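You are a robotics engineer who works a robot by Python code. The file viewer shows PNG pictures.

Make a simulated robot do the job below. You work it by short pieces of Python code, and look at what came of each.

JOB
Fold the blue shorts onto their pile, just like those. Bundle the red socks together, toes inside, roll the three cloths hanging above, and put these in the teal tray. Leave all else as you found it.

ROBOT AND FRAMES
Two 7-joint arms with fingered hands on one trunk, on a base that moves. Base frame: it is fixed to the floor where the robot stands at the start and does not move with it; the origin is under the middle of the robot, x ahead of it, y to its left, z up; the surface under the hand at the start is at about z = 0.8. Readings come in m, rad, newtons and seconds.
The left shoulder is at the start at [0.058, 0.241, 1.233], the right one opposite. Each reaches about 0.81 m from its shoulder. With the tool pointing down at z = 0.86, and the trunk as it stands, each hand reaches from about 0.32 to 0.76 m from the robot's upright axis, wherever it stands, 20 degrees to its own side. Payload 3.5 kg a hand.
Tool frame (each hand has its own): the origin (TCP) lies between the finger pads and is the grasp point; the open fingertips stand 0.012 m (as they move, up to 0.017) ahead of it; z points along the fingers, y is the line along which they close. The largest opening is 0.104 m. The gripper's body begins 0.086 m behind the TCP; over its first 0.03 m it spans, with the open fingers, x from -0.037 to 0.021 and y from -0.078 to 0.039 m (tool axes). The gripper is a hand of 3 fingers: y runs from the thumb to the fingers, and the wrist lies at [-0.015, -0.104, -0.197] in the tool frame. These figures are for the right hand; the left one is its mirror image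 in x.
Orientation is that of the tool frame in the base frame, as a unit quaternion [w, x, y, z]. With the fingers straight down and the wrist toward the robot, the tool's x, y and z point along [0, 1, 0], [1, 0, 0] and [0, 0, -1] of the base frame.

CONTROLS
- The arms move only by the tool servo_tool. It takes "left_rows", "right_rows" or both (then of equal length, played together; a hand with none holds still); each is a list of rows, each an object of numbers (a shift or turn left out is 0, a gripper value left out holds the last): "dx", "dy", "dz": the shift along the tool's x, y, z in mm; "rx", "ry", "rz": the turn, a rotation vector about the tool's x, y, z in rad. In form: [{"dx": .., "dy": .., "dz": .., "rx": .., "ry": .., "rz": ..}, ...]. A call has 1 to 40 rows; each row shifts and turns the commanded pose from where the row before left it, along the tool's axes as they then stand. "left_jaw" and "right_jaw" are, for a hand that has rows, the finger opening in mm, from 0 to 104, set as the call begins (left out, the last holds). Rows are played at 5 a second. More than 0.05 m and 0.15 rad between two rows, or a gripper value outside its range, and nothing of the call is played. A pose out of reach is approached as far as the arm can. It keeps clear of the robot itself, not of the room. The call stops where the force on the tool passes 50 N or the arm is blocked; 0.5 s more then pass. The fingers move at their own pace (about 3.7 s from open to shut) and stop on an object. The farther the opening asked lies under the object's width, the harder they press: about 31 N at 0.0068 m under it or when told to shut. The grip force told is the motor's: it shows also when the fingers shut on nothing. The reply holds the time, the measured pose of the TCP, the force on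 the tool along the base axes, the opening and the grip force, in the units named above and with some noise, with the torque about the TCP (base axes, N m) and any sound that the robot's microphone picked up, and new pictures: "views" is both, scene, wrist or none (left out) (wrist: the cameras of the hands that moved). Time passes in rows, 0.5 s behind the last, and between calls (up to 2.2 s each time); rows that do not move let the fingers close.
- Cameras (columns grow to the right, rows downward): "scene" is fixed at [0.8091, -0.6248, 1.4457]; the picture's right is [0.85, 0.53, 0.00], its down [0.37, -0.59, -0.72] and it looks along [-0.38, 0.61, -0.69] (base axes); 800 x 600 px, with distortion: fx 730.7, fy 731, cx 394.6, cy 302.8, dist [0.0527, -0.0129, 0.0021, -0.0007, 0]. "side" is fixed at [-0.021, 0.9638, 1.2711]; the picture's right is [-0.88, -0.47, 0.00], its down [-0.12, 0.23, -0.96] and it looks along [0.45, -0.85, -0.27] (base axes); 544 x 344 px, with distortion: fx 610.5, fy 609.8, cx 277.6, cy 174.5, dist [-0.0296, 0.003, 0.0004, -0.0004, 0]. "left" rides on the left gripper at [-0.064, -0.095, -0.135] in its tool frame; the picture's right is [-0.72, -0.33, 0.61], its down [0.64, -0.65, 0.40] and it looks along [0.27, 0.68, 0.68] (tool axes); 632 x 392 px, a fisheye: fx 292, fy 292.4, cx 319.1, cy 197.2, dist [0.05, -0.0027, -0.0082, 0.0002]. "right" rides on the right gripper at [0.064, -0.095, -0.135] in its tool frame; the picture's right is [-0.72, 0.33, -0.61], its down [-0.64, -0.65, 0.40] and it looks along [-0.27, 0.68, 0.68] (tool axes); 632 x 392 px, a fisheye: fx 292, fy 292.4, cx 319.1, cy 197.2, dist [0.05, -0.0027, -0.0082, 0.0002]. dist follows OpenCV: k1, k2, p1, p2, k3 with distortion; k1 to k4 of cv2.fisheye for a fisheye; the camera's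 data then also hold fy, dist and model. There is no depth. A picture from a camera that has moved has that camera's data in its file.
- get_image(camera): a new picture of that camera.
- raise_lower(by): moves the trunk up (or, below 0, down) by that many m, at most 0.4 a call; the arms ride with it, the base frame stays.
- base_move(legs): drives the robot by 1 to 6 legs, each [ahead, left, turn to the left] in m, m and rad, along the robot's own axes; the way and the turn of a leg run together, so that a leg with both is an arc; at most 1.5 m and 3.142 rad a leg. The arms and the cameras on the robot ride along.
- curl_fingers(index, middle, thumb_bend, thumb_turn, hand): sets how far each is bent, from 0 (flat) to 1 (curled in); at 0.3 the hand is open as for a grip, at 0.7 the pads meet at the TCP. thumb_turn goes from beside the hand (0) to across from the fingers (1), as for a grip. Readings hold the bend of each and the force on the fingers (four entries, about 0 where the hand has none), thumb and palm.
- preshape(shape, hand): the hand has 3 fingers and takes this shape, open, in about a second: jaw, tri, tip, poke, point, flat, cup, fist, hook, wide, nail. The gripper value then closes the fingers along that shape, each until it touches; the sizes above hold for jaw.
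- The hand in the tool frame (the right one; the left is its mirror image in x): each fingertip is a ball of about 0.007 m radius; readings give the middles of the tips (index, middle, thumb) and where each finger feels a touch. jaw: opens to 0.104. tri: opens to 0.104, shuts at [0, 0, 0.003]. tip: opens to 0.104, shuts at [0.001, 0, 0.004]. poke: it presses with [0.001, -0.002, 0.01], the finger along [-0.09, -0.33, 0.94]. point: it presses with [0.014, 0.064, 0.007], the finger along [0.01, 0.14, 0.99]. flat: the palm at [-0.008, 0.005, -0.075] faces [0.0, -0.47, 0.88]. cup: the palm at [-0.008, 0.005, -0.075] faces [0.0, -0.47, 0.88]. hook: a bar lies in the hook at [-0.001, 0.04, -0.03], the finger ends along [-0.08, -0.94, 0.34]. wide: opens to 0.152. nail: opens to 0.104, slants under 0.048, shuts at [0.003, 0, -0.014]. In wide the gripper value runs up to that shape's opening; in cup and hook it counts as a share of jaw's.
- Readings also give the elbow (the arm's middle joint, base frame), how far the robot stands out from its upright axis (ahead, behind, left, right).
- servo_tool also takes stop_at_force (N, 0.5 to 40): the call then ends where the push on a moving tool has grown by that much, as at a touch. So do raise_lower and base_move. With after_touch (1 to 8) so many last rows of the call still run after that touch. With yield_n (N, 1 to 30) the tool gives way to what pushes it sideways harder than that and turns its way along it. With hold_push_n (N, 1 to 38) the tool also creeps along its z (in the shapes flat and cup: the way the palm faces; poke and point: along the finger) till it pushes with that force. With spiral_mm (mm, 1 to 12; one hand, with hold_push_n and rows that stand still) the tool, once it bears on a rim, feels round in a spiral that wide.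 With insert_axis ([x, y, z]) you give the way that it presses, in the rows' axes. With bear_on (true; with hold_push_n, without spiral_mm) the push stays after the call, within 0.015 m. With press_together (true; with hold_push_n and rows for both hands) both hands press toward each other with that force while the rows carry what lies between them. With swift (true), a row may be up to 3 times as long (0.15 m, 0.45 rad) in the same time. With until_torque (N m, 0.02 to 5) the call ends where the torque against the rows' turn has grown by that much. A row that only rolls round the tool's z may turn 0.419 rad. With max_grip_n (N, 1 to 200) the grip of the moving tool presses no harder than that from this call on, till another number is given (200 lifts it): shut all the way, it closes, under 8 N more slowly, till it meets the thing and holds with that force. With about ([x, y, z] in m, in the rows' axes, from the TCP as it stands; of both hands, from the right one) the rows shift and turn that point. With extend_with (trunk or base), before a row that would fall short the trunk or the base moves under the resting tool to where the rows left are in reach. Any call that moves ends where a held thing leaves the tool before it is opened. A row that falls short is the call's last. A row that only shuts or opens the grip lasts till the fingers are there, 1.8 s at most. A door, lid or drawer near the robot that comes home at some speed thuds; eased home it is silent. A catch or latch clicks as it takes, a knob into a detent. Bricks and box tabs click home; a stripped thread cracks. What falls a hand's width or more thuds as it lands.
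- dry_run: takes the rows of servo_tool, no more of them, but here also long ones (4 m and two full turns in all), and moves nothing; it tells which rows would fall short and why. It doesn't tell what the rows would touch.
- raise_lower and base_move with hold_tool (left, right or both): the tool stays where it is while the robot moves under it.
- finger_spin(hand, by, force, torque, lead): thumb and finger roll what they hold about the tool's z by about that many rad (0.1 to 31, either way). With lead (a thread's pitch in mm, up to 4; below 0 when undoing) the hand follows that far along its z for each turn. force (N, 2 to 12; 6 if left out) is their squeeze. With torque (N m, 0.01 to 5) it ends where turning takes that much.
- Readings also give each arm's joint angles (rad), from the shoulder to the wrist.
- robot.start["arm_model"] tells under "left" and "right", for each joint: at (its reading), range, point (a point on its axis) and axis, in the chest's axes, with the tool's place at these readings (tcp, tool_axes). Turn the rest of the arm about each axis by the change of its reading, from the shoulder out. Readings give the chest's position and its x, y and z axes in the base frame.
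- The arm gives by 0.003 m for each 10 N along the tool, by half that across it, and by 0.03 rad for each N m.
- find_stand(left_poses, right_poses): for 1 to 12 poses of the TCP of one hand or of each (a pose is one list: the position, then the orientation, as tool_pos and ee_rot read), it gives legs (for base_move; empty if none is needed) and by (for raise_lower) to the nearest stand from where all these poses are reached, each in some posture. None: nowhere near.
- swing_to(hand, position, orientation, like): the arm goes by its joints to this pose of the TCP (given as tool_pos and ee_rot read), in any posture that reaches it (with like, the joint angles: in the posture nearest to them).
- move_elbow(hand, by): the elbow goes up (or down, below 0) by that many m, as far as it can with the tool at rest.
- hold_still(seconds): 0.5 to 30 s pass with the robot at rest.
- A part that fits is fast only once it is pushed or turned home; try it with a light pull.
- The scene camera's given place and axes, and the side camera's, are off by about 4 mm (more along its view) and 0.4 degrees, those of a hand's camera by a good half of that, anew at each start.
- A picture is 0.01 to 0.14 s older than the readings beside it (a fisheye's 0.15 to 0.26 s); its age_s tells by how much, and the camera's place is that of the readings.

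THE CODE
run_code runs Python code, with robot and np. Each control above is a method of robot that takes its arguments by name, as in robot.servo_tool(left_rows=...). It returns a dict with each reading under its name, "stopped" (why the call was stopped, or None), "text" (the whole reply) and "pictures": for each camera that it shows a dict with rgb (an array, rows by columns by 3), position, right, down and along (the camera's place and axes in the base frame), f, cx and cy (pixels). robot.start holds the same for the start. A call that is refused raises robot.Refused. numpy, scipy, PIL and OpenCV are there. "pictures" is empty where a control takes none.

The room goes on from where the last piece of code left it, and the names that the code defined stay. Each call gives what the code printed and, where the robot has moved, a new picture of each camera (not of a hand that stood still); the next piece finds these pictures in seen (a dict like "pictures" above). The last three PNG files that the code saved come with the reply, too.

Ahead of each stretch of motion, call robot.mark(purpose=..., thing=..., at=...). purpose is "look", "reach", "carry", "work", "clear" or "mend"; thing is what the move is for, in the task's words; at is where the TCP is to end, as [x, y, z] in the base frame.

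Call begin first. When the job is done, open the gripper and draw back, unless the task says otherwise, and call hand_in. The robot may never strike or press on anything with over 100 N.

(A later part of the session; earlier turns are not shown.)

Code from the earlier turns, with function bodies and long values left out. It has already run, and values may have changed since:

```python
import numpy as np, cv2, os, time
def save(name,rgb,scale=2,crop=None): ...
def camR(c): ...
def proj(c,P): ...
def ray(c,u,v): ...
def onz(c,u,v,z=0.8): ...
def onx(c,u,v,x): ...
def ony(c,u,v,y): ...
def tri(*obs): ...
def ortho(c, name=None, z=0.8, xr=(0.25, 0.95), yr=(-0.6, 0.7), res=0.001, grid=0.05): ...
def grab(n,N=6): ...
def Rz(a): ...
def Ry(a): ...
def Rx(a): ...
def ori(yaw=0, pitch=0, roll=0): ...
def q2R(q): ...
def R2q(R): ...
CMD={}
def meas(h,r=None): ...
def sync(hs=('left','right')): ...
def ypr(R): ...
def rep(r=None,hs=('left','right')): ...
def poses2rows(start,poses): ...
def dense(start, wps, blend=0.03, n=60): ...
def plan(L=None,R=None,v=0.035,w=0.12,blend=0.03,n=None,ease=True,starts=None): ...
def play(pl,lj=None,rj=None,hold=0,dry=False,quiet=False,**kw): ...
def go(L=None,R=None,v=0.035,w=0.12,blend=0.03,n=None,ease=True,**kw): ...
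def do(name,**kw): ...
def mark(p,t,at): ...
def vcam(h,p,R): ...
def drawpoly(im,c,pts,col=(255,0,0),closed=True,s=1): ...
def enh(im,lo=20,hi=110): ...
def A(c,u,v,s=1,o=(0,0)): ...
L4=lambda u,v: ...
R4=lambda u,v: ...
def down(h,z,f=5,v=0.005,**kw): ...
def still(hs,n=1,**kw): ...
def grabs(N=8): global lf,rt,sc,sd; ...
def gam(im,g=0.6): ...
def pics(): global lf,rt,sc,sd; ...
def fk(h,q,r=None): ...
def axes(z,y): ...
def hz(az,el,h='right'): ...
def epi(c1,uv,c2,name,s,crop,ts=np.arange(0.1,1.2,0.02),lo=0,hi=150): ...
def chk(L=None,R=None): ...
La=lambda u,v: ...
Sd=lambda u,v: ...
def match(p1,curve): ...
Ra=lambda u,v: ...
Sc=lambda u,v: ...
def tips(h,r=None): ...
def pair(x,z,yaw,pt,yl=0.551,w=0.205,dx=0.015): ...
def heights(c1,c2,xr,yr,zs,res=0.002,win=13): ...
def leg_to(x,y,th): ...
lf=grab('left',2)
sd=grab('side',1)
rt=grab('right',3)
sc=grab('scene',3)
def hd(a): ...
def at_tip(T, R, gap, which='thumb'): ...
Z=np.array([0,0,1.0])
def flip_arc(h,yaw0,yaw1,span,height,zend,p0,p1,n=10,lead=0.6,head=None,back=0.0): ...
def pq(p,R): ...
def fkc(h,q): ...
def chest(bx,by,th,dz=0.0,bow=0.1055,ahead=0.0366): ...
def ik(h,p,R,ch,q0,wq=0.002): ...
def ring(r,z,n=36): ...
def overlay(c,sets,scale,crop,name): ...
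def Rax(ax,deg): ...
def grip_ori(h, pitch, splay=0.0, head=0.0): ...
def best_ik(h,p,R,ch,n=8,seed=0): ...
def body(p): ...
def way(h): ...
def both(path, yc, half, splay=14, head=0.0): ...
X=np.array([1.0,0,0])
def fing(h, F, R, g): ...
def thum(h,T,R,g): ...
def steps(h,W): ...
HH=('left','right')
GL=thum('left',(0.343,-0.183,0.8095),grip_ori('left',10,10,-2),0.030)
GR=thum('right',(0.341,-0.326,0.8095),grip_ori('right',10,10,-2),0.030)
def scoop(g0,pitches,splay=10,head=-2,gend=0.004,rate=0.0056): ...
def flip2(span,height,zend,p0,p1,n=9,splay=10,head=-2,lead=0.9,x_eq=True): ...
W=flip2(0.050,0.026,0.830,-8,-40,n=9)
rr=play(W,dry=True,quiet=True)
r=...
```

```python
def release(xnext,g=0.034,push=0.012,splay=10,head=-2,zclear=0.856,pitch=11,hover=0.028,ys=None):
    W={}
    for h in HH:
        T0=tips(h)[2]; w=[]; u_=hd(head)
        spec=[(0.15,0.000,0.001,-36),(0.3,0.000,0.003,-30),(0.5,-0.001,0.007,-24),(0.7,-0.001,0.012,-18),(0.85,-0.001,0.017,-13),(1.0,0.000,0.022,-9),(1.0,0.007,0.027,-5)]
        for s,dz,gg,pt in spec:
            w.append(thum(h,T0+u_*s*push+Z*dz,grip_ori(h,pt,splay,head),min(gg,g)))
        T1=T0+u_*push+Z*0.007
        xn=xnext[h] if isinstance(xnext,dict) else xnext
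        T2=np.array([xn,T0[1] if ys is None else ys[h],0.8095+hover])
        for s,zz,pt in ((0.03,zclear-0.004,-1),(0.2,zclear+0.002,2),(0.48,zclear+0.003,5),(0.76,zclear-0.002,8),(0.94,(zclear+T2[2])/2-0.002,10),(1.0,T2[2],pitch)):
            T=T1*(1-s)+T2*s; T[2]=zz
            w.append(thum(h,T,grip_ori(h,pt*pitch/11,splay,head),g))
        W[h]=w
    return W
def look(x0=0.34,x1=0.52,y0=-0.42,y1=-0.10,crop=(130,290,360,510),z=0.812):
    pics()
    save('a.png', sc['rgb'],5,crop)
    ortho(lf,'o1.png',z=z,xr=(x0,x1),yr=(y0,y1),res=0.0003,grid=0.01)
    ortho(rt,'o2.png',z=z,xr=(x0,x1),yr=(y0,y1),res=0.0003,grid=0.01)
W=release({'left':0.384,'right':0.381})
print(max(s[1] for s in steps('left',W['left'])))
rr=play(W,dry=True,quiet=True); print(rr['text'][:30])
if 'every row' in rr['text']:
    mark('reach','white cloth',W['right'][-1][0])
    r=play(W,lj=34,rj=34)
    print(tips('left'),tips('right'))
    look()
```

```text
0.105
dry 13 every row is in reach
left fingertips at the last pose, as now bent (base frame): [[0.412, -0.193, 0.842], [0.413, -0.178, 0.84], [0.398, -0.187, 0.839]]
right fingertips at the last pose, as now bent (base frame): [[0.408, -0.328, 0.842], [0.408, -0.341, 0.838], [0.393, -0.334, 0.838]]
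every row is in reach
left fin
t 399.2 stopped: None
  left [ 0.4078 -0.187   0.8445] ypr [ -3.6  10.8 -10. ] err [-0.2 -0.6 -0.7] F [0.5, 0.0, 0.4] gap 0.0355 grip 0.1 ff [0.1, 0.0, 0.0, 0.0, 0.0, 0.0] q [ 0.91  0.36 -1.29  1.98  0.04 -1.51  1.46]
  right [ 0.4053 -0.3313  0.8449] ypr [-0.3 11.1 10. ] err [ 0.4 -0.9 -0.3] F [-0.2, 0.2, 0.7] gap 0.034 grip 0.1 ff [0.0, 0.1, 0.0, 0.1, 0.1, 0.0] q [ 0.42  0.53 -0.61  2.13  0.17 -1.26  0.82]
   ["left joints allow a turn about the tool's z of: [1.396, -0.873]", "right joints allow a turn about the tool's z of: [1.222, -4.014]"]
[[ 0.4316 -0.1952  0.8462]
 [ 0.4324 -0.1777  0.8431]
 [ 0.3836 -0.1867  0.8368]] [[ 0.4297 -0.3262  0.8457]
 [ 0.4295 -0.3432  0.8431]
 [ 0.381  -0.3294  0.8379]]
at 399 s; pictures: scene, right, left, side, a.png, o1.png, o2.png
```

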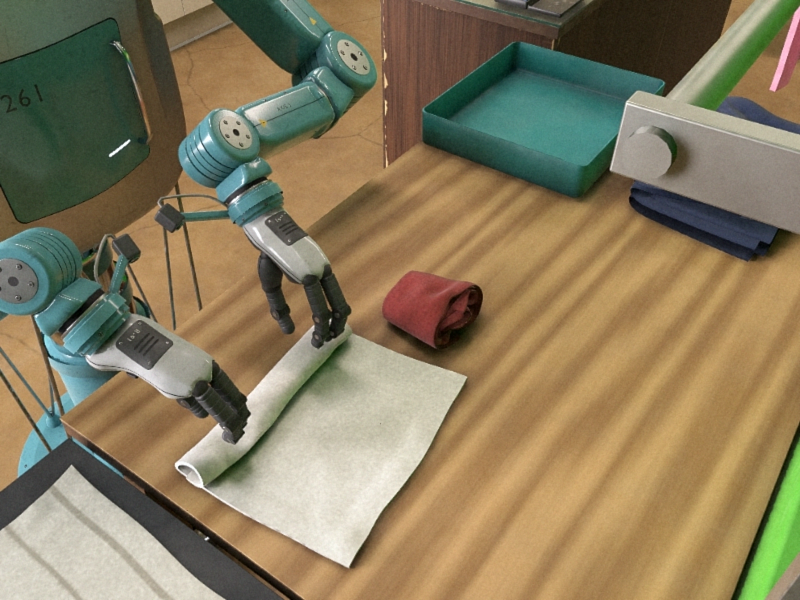

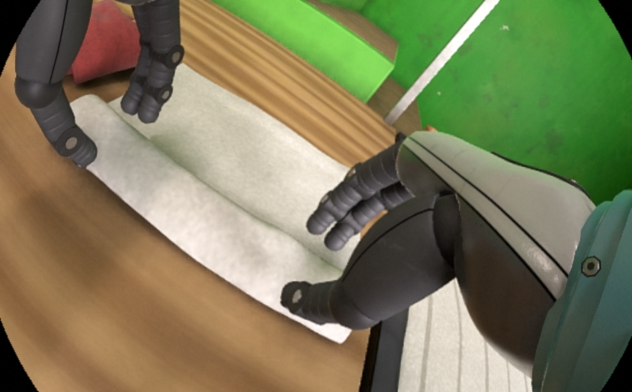

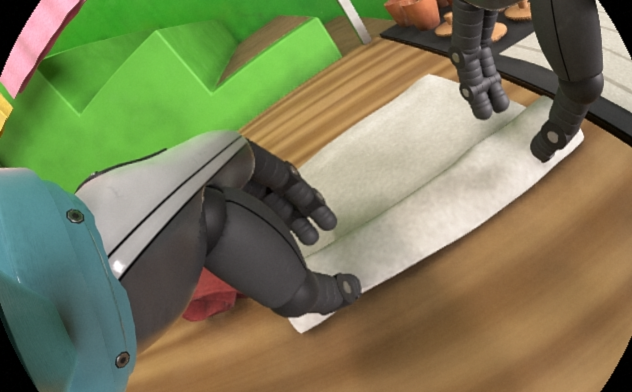

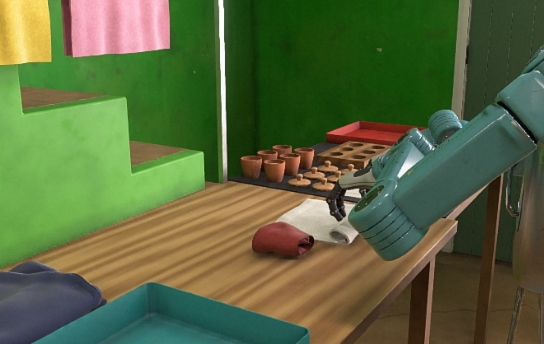

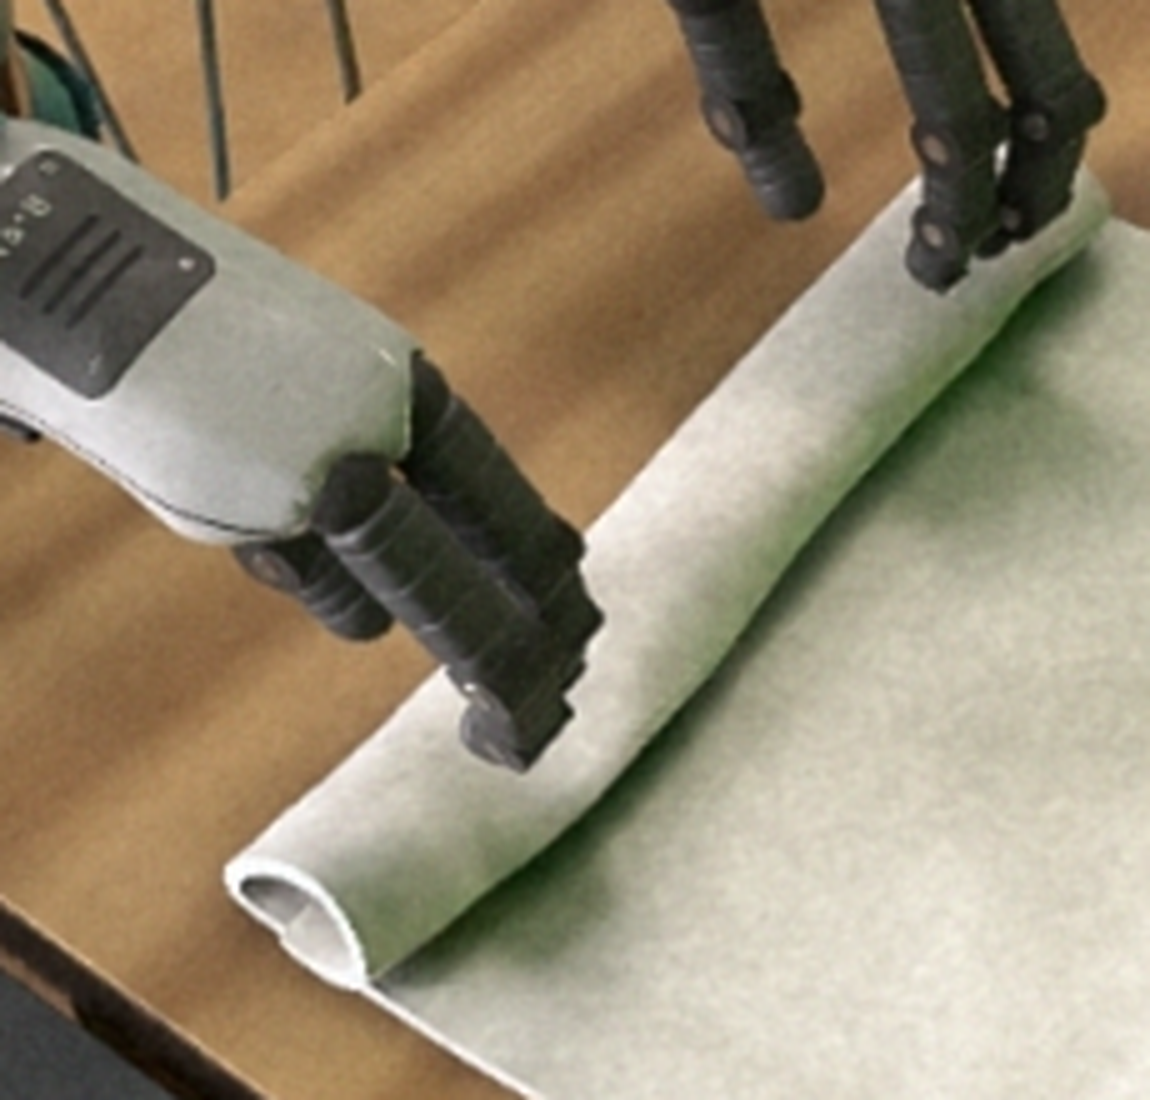

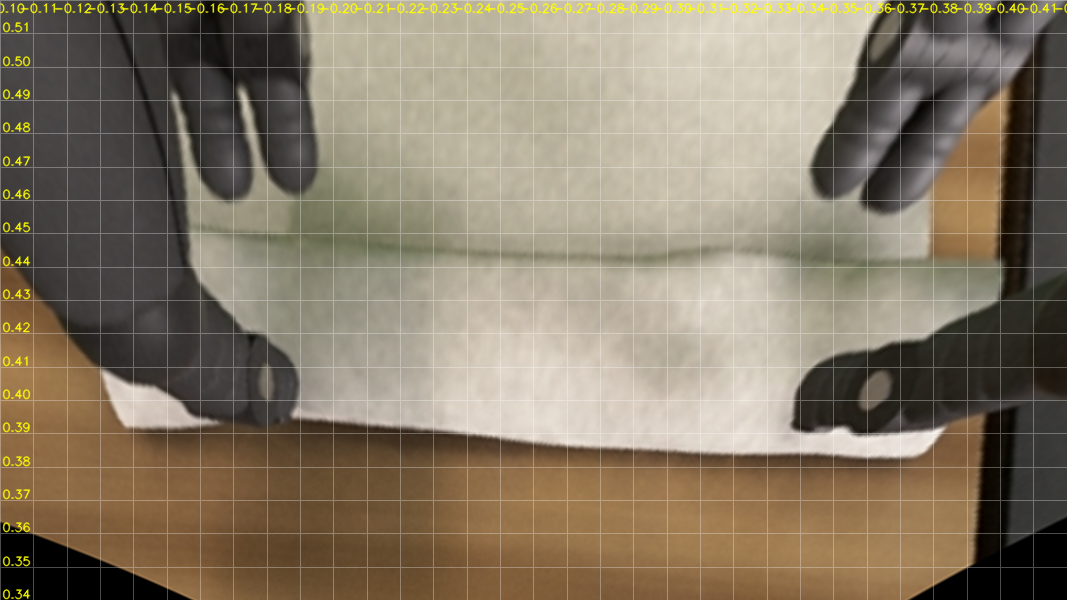

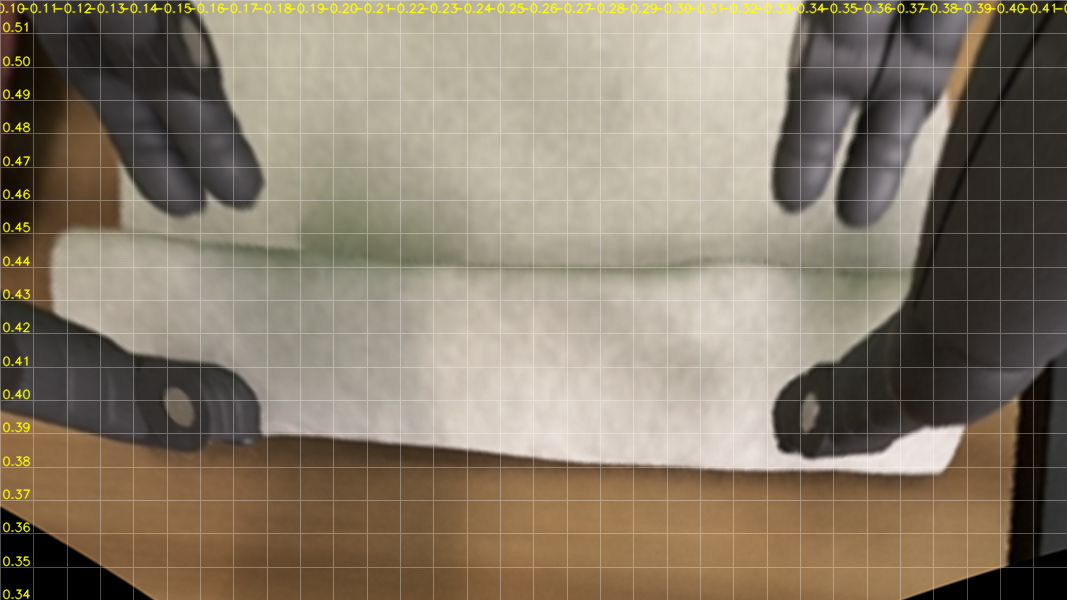

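```python
G={'left':thum('left',(0.377,-0.186,0.811),grip_ori('left',7,10,-3),0.062),'right':thum('right',(0.368,-0.326,0.811),grip_ori('right',7,10,-3),0.062)}
mark('reach','white cloth',G['right'][0])
pl=plan(L=[(G['left'][0]+Z*0.028,G['left'][1]),G['left']],R=[(G['right'][0]+Z*0.028,G['right'][1]),G['right']],n=9,blend=0.01)
r=play(pl,lj=62,rj=62)
print(tips('left'),tips('right'))
look()
```

```text
t 401.4 stopped: None
  left [ 0.4156 -0.1879  0.8178] ypr [-3.9  7.  -9.8] err [ 0.3 -0.4 -0.9] F [0.8, -0.1, -0.3] gap 0.0588 grip 0.1 ff [0.0, 0.0, 0.0, 0.0, 0.0, 0.0] q [ 0.9   0.35 -1.29  1.88  0.11 -1.42  1.43]
  right [ 0.4069 -0.3291  0.8184] ypr [-2.1  7.  10.2] err [ 0.6 -0.6 -0.3] F [-0.2, -0.4, 0.6] gap 0.0599 grip 0.0 ff [0.1, 0.0, 0.1, 0.0, 0.0, 0.0] q [ 0.42  0.5  -0.62  2.05  0.18 -1.26  0.82]
   ["left joints allow a turn about the tool's z of: [1.222, -1.047]", "right joints allow a turn about the tool's z of: [1.396, -4.014]"]
[[ 0.4532 -0.1968  0.8191]
 [ 0.454  -0.18    0.8167]
 [ 0.3778 -0.1867  0.8102]] [[ 0.4456 -0.3246  0.8199]
 [ 0.4448 -0.3415  0.8177]
 [ 0.3688 -0.3262  0.8111]]
at 401 s; pictures: scene, right, left, side, a.png, o1.png, o2.png
```

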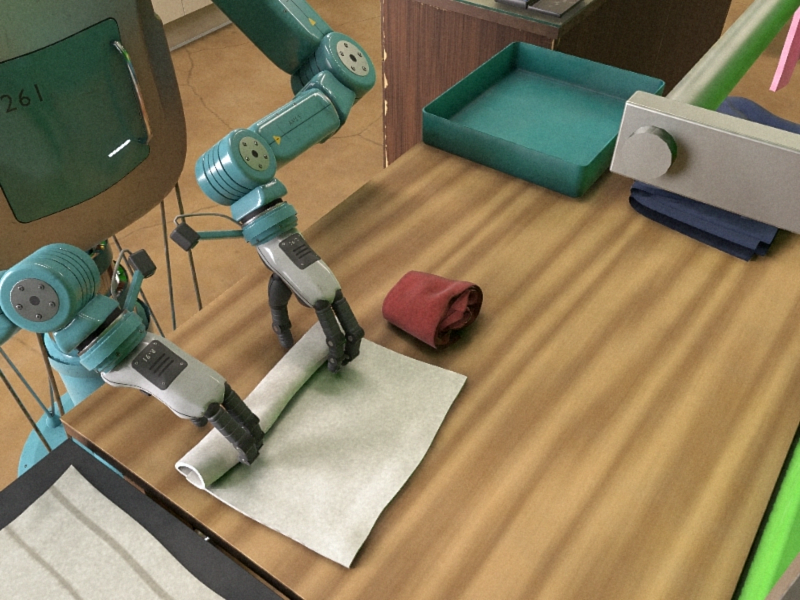

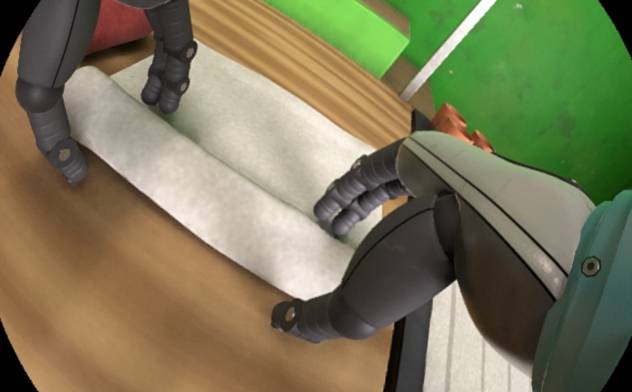

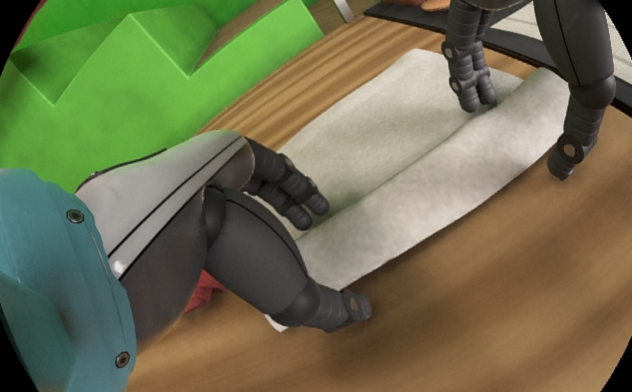

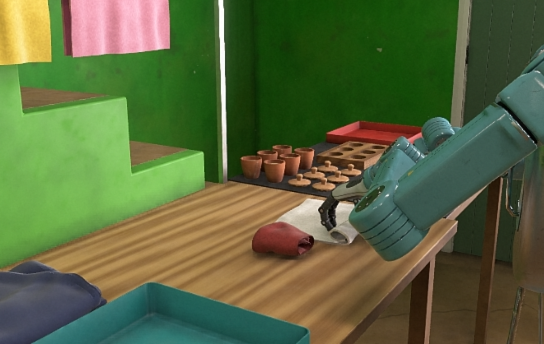

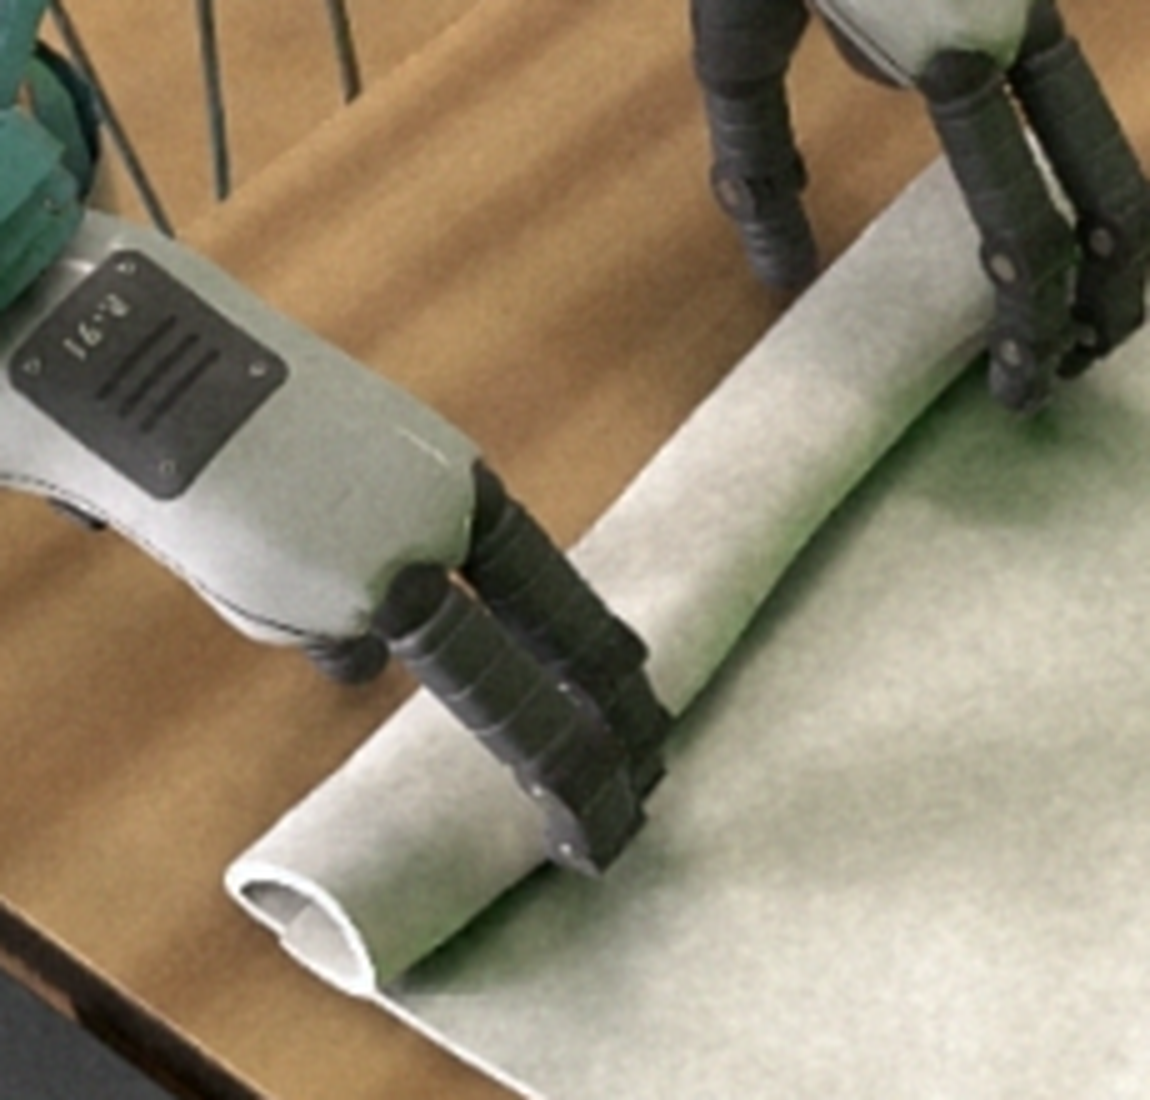

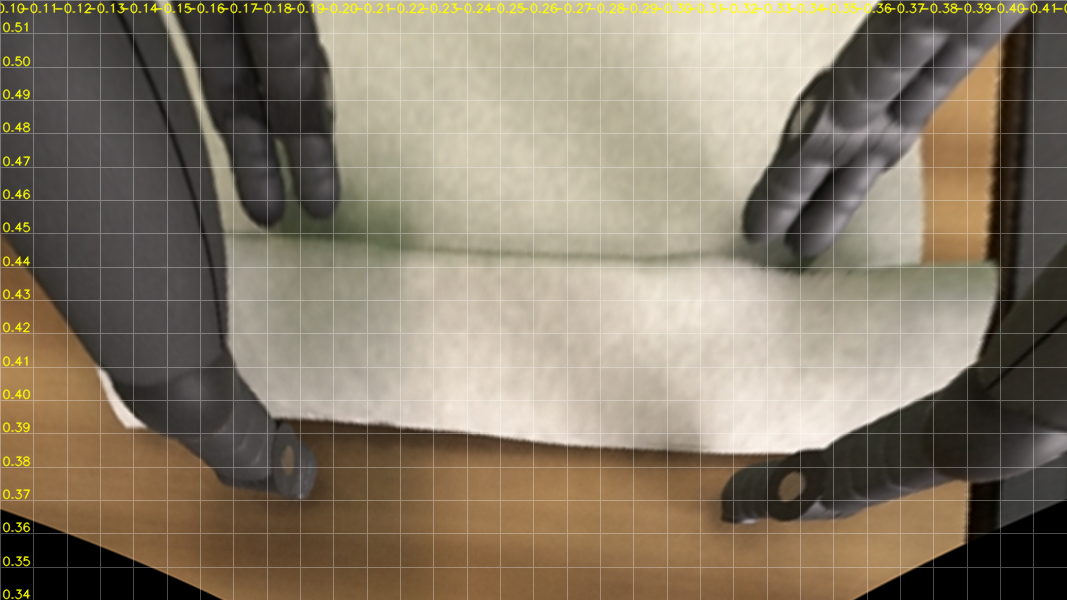

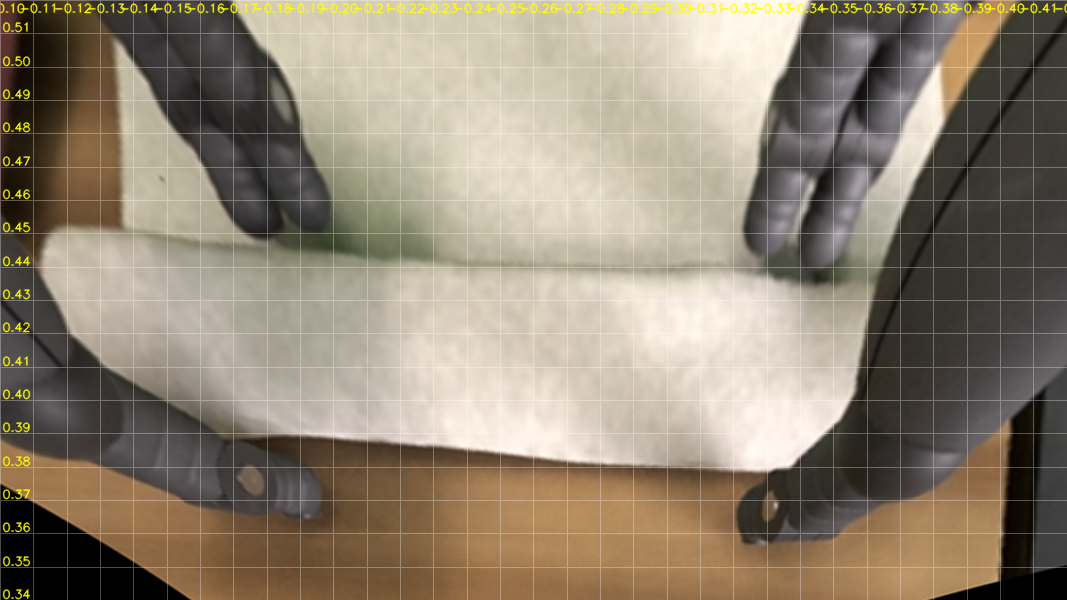

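```python
W={}
for h in HH:
    T0=tips(h)[2]; T0[2]=0.8105; W[h]=[]
    for k in range(1,9):
        g=max(0.020,0.061-0.0056*(k-0.2))
        W[h].append(thum(h,T0+X*0.011*k/8,grip_ori(h,np.degrees(np.arcsin(0.007/(g+0.015))),10,-3),g))
mark('work','white cloth',W['right'][-1][0])
r=play(W,lj=20,rj=20)
print(tips('left'),tips('right'))
look()
save('c.png', sd['rgb'],10,(300,195,400,260))
save('a.png', sc['rgb'],5,(130,290,360,510))
```

```text
t 403.4 stopped: None
  left [ 0.4055 -0.1873  0.817 ] ypr [-4.6 11.2 -9.7] err [-0.3 -0.3  0. ] F [0.3, 0.4, 1.3] gap 0.0155 grip 2.0 ff [0.1, 0.1, 0.0, 0.1, 0.1, 0.1] q [ 0.88  0.37 -1.34  1.93 -0.01 -1.44  1.49]
  right [ 0.3974 -0.3278  0.8168] ypr [-1.2 11.8  9.8] err [ 0.6 -0.2 -0.2] F [-0.4, -0.1, 0.3] gap 0.0137 grip 1.6 ff [0.0, 0.0, 0.0, 0.0, 0.1, 0.0] q [ 0.34  0.51 -0.63  2.1   0.07 -1.18  0.85]
   ["left joints allow a turn about the tool's z of: [1.571, -1.047]", "right joints allow a turn about the tool's z of: [1.396, -4.189]"]
[[ 0.4171 -0.1942  0.818 ]
 [ 0.4206 -0.1775  0.815 ]
 [ 0.3949 -0.1863  0.813 ]] [[ 0.4102 -0.3219  0.8164]
 [ 0.4098 -0.3394  0.8138]
 [ 0.384  -0.326   0.8122]]
at 404 s; pictures: scene, right, left, side, o2.png, c.png, a.png
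```

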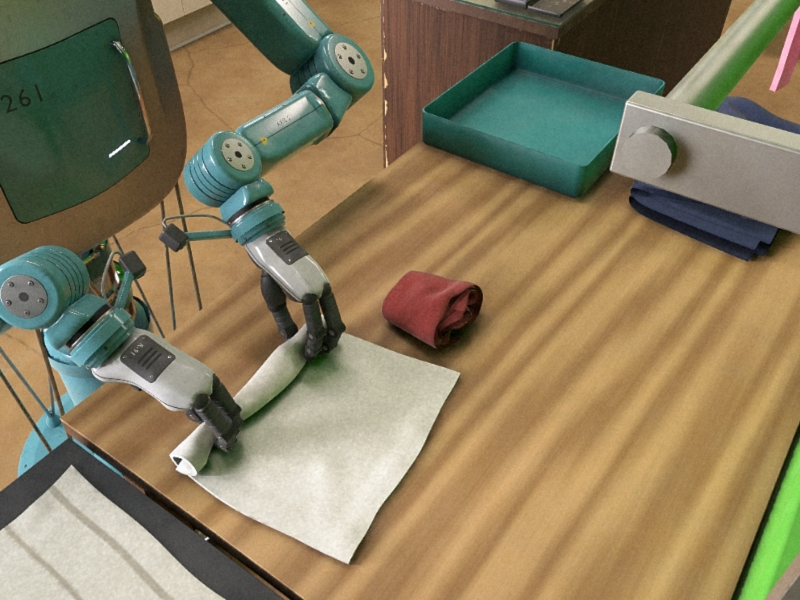

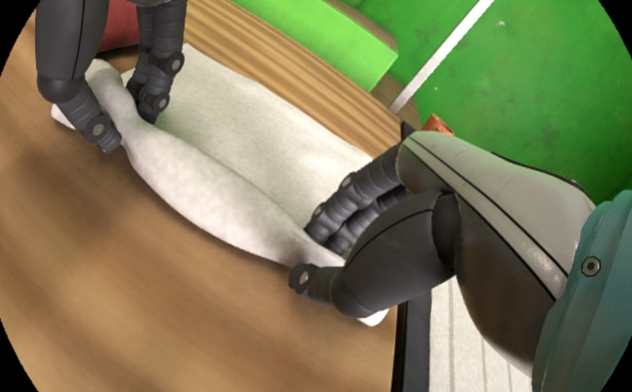

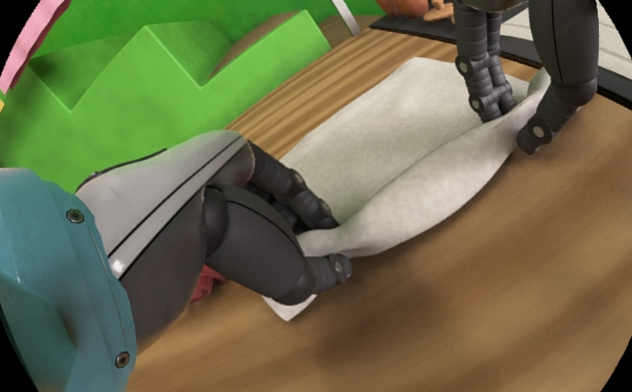

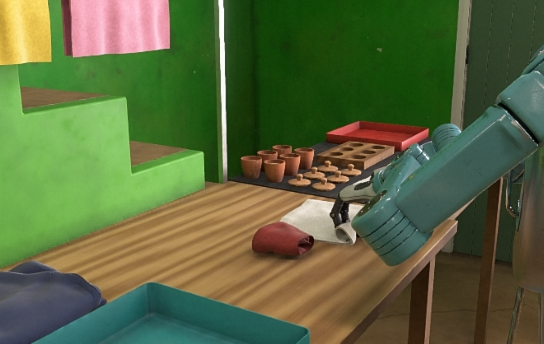

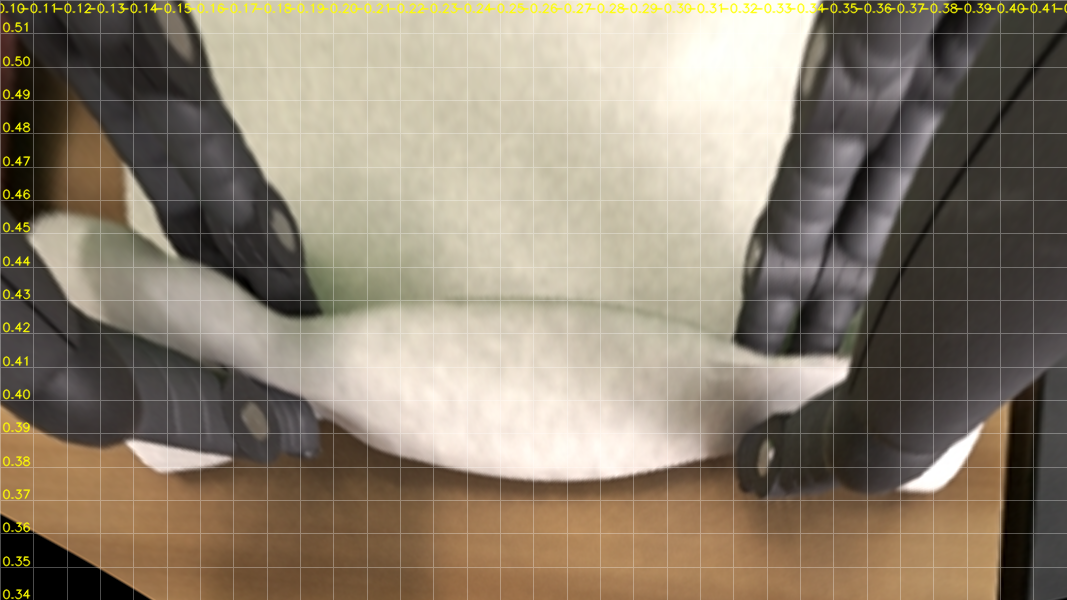

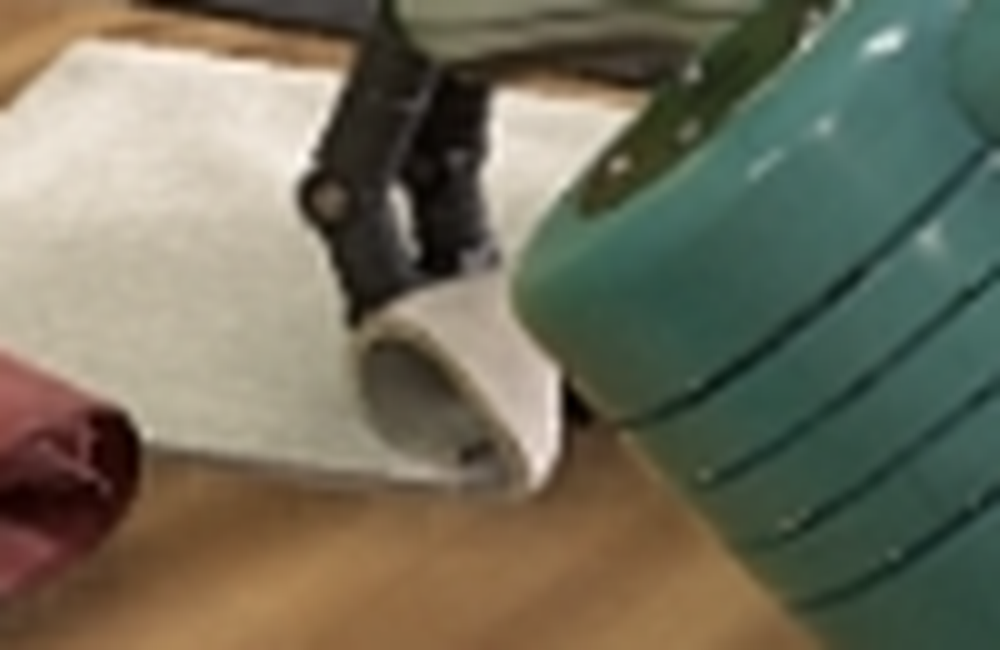

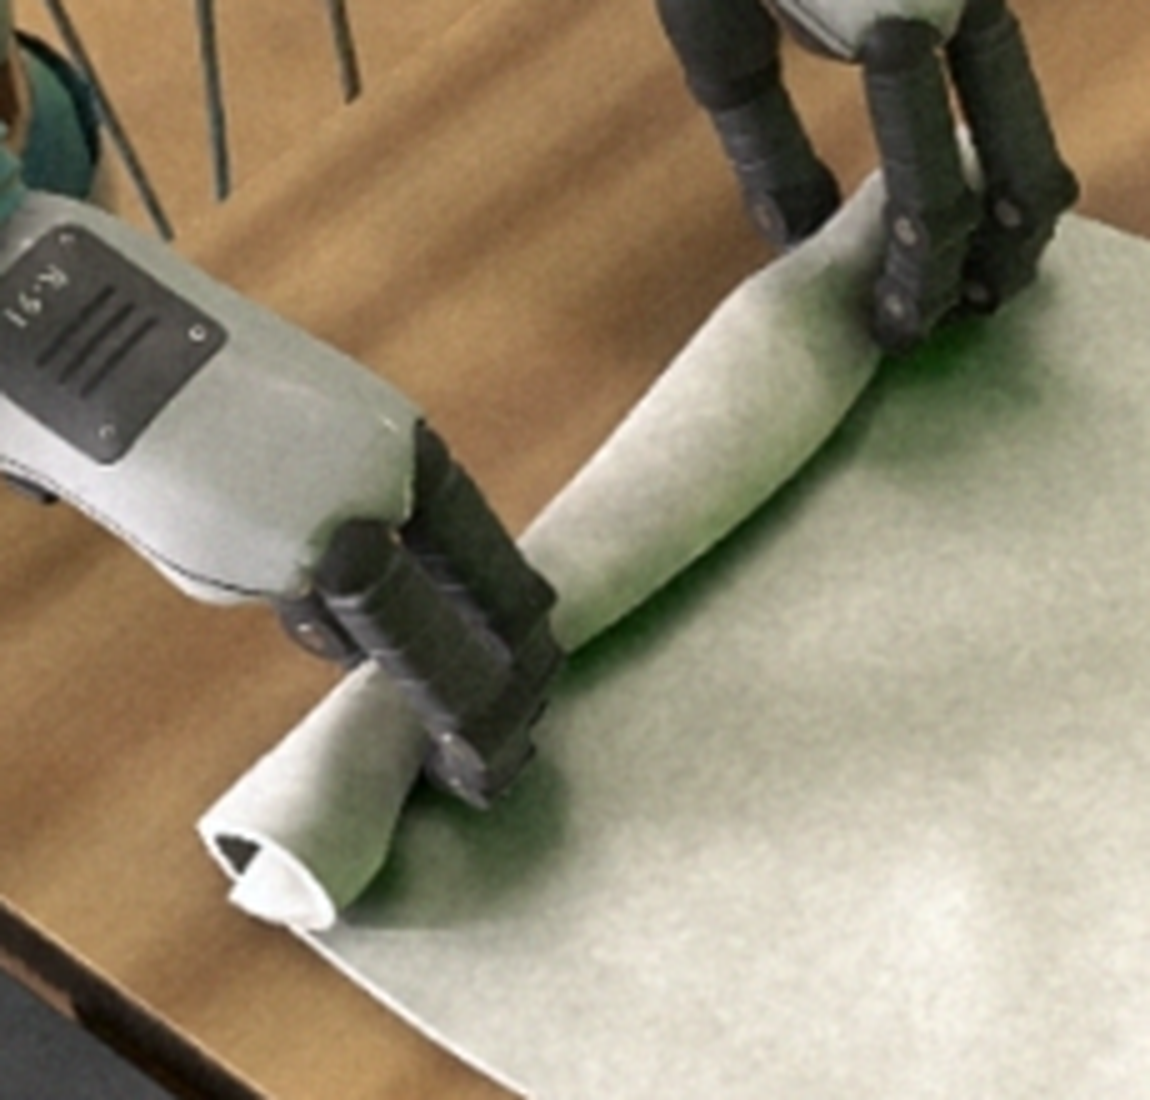

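```python
W=flip2({'left':0.036,'right':0.040},0.020,0.830,11,-41,n=10,head=-2.5)
print(max(s[1] for s in steps('left',W['left'])))
rr=play(W,dry=True,quiet=True); print(rr['text'][:30])
if 'every row' in rr['text']:
    mark('work','white cloth',W['right'][-1][0])
    r=play(W,lj=0,rj=0)
    print(tips('left'),tips('right'))
    pics()
    save('a.png', sc['rgb'],5,(130,290,360,510))
    save('b.png', lf['rgb'],3,(230,40,620,340))
    save('c.png', sd['rgb'],10,(300,195,400,260))
```

```text
0.126
dry 10 every row is in reach
left fingertips at the last pose, as now bent (base frame): [[0.449, -0.196, 0.82], [0.449, -0.18, 0.817], [0.431, -0.189, 0.836]]
right fingertips at the last pose, as now bent (base frame): [[0.445, -0.324, 0.82], [0.442, -0.34, 0.818], [0.426, -0.329, 0.838]]
every row is in reach
left fin
t 406.1 stopped: None
  left [ 0.4412 -0.1893  0.8294] ypr [  3.7 -41.1  -7.5] err [-0.3 -0.4 -0.6] F [0.3, 0.3, 0.4] gap 0.0063 grip 14.9 ff [0.0, 0.1, 0.0, 0.1, 0.0, 0.0] q [ 1.19  0.06 -1.01  1.    0.99 -1.6   0.9 ]
  right [ 0.4374 -0.3289  0.8298] ypr [ -8.9 -41.5   7.8] err [ 0.   0.6 -0.2] F [0.3, -1.8, 0.1] gap 0.0078 grip 14.5 ff [0.0, 0.0, 0.0, 0.1, 0.0, 0.0] q [ 1.03  0.22 -0.66  1.12  0.8  -1.78  0.57]
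   ["left joints allow a turn about the tool's z of: [1.222, -0.698]", "right joints allow a turn about the tool's z of: [1.047, -1.047]"]
[[ 0.4466 -0.1967  0.8225]
 [ 0.4447 -0.1791  0.8221]
 [ 0.4324 -0.1893  0.8347]] [[ 0.4422 -0.3218  0.8238]
 [ 0.4401 -0.3392  0.8218]
 [ 0.4265 -0.3279  0.8351]]
at 406 s; pictures: scene, right, left, side, a.png, b.png, c.png
```

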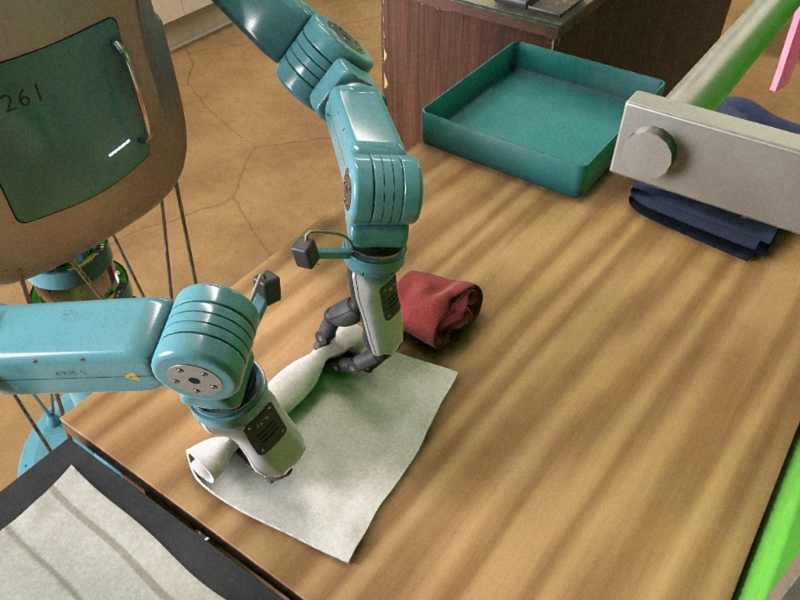

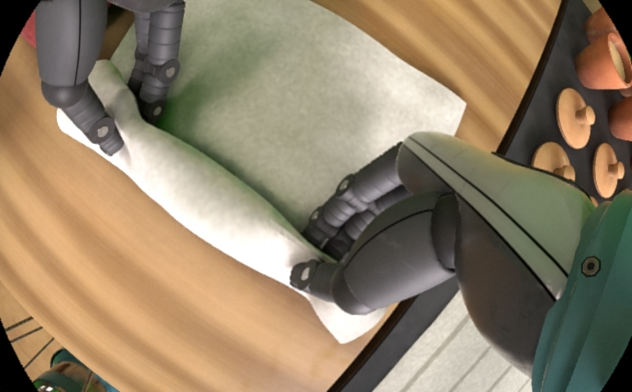

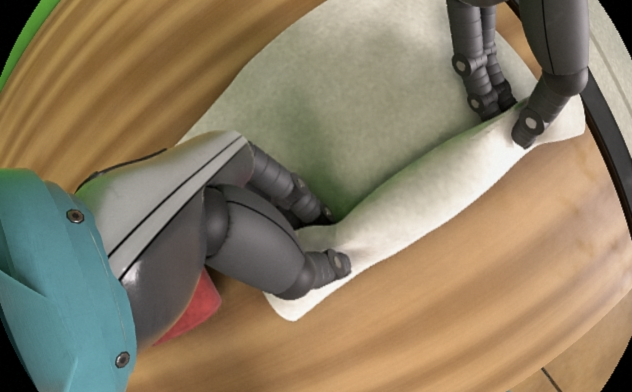

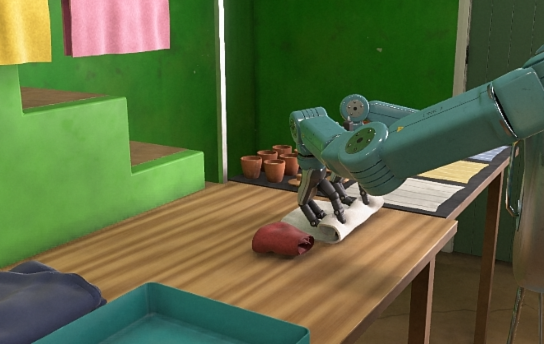

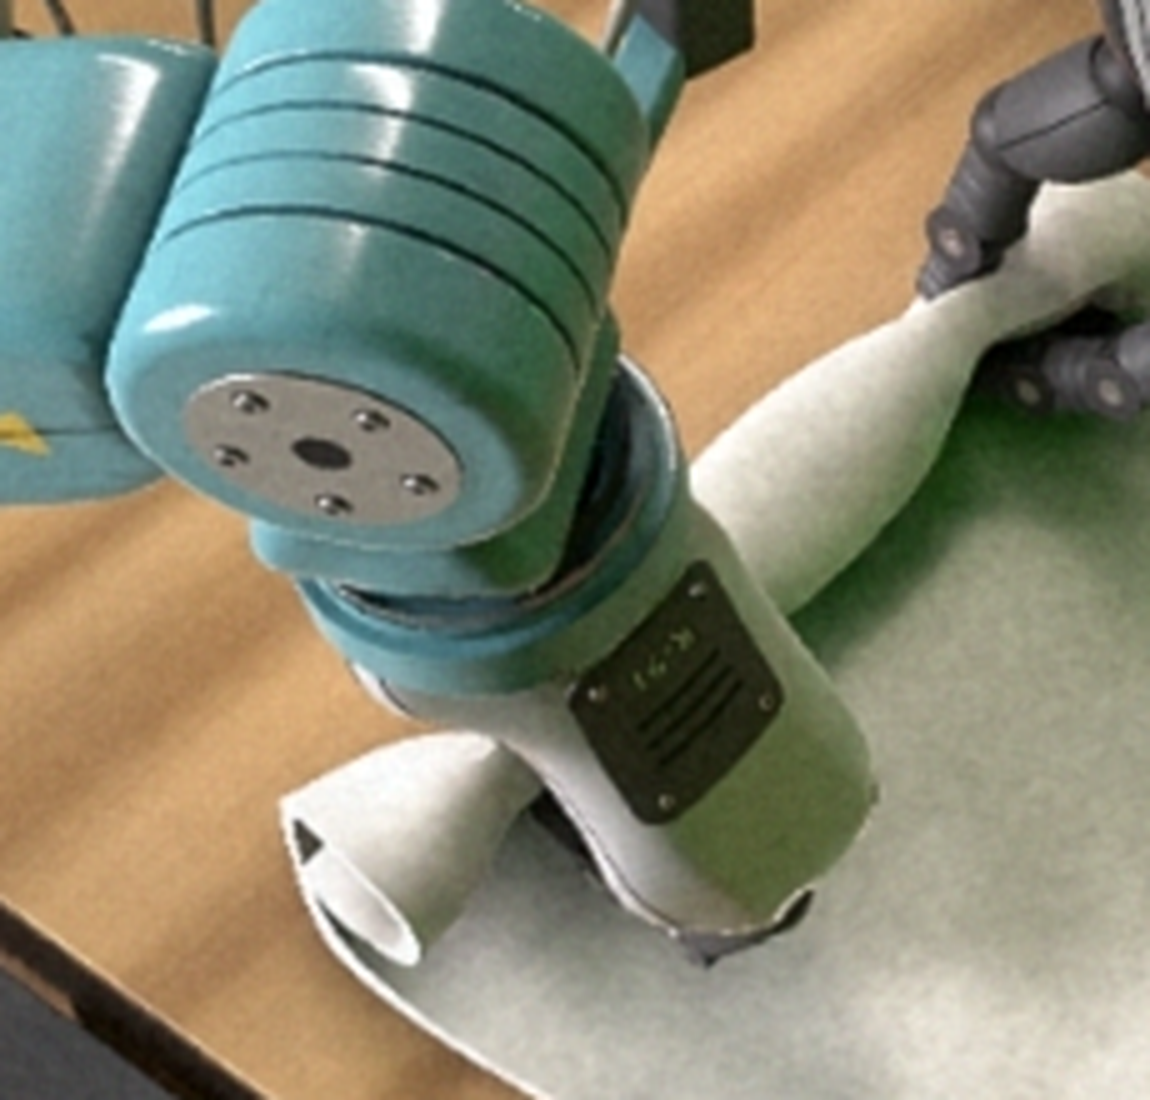

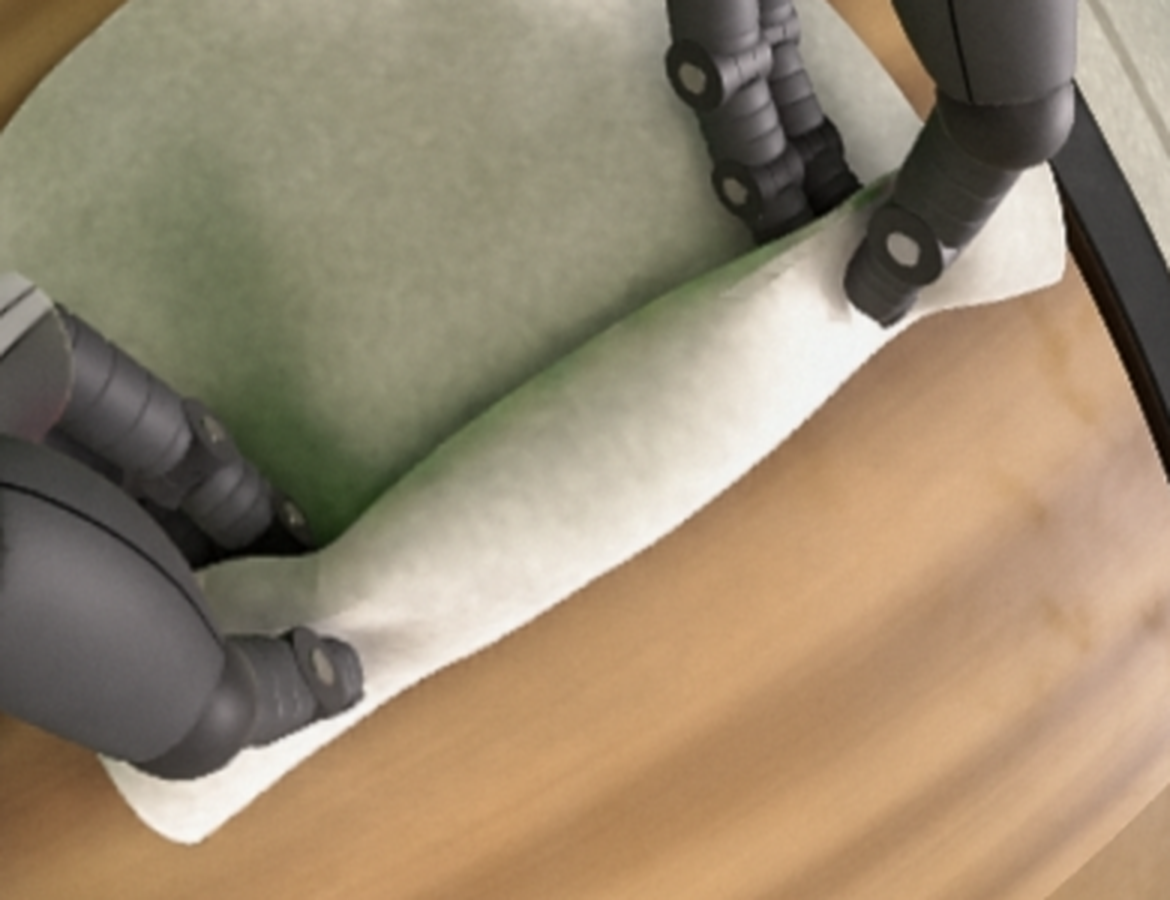

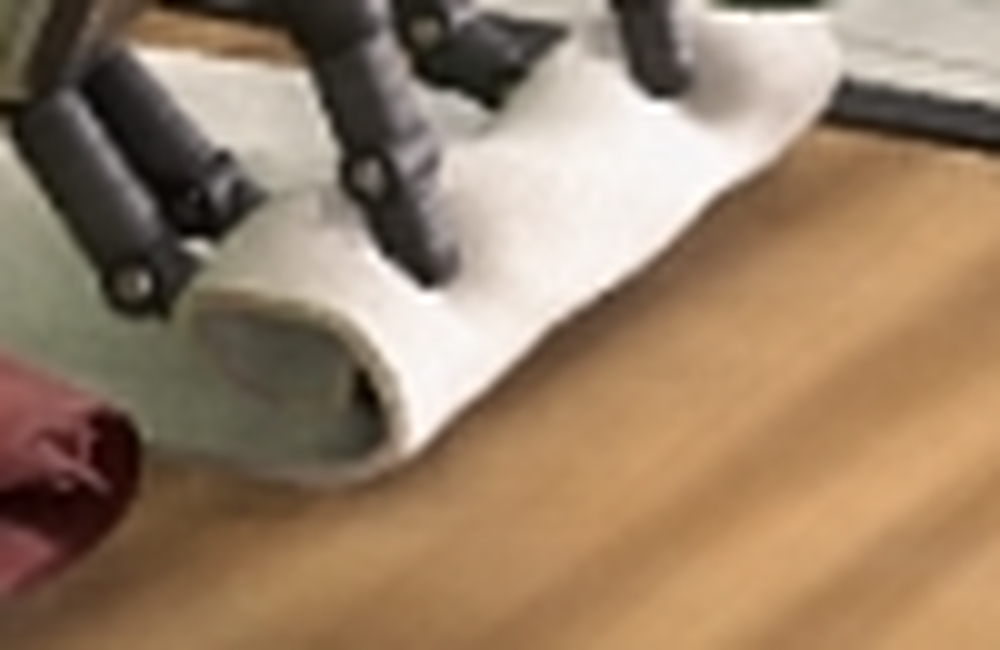

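```python
W=release({'left':0.386,'right':0.381},g=0.034,push=0.0,head=-2.5,zclear=0.858,hover=0.03)
rr=play(W,dry=True,quiet=True); print(rr['text'][:30])
if 'every row' in rr['text']:
    mark('reach','white cloth',W['right'][-1][0])
    r=play(W,lj=34,rj=34)
    print(tips('left'),tips('right'))
    look()
```

```text
dry 13 every row is in reach
left fingertips at the last pose, as now bent (base frame): [[0.418, -0.197, 0.846], [0.418, -0.18, 0.844], [0.401, -0.19, 0.843]]
right fingertips at the last pose, as now bent (base frame): [[0.412, -0.323, 0.847], [0.412, -0.34, 0.845], [0.394, -0.329, 0.842]]
every row is in reach
left fin
t 409.1 stopped: None
  left [ 0.4098 -0.1907  0.8466] ypr [ -4.7  11.5 -10. ] err [-0.2 -0.9 -0.6] F [0.7, 0.4, -0.1] gap 0.0333 grip 0.1 ff [0.0, 0.0, 0.0, 0.0, 0.0, 0.0] q [ 0.92  0.36 -1.31  1.97  0.04 -1.49  1.46]
  right [ 0.4046 -0.3291  0.8467] ypr [-0.6 11.   9.7] err [-0.3  0.4 -0.5] F [-0.2, -0.3, 0.5] gap 0.034 grip 0.0 ff [0.0, 0.0, 0.0, 0.0, 0.1, 0.1] q [ 0.46  0.57 -0.68  2.14  0.17 -1.26  0.9 ]
   ["left joints allow a turn about the tool's z of: [1.396, -0.873]", "right joints allow a turn about the tool's z of: [1.222, -4.189]"]
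[[ 0.4335 -0.1991  0.8483]
 [ 0.4346 -0.1826  0.8458]
 [ 0.3862 -0.1905  0.8388]] [[ 0.4287 -0.3238  0.849 ]
 [ 0.4292 -0.3403  0.8453]
 [ 0.3801 -0.3274  0.8392]]
at 409 s; pictures: scene, right, left, side, a.png, o1.png, o2.png
```

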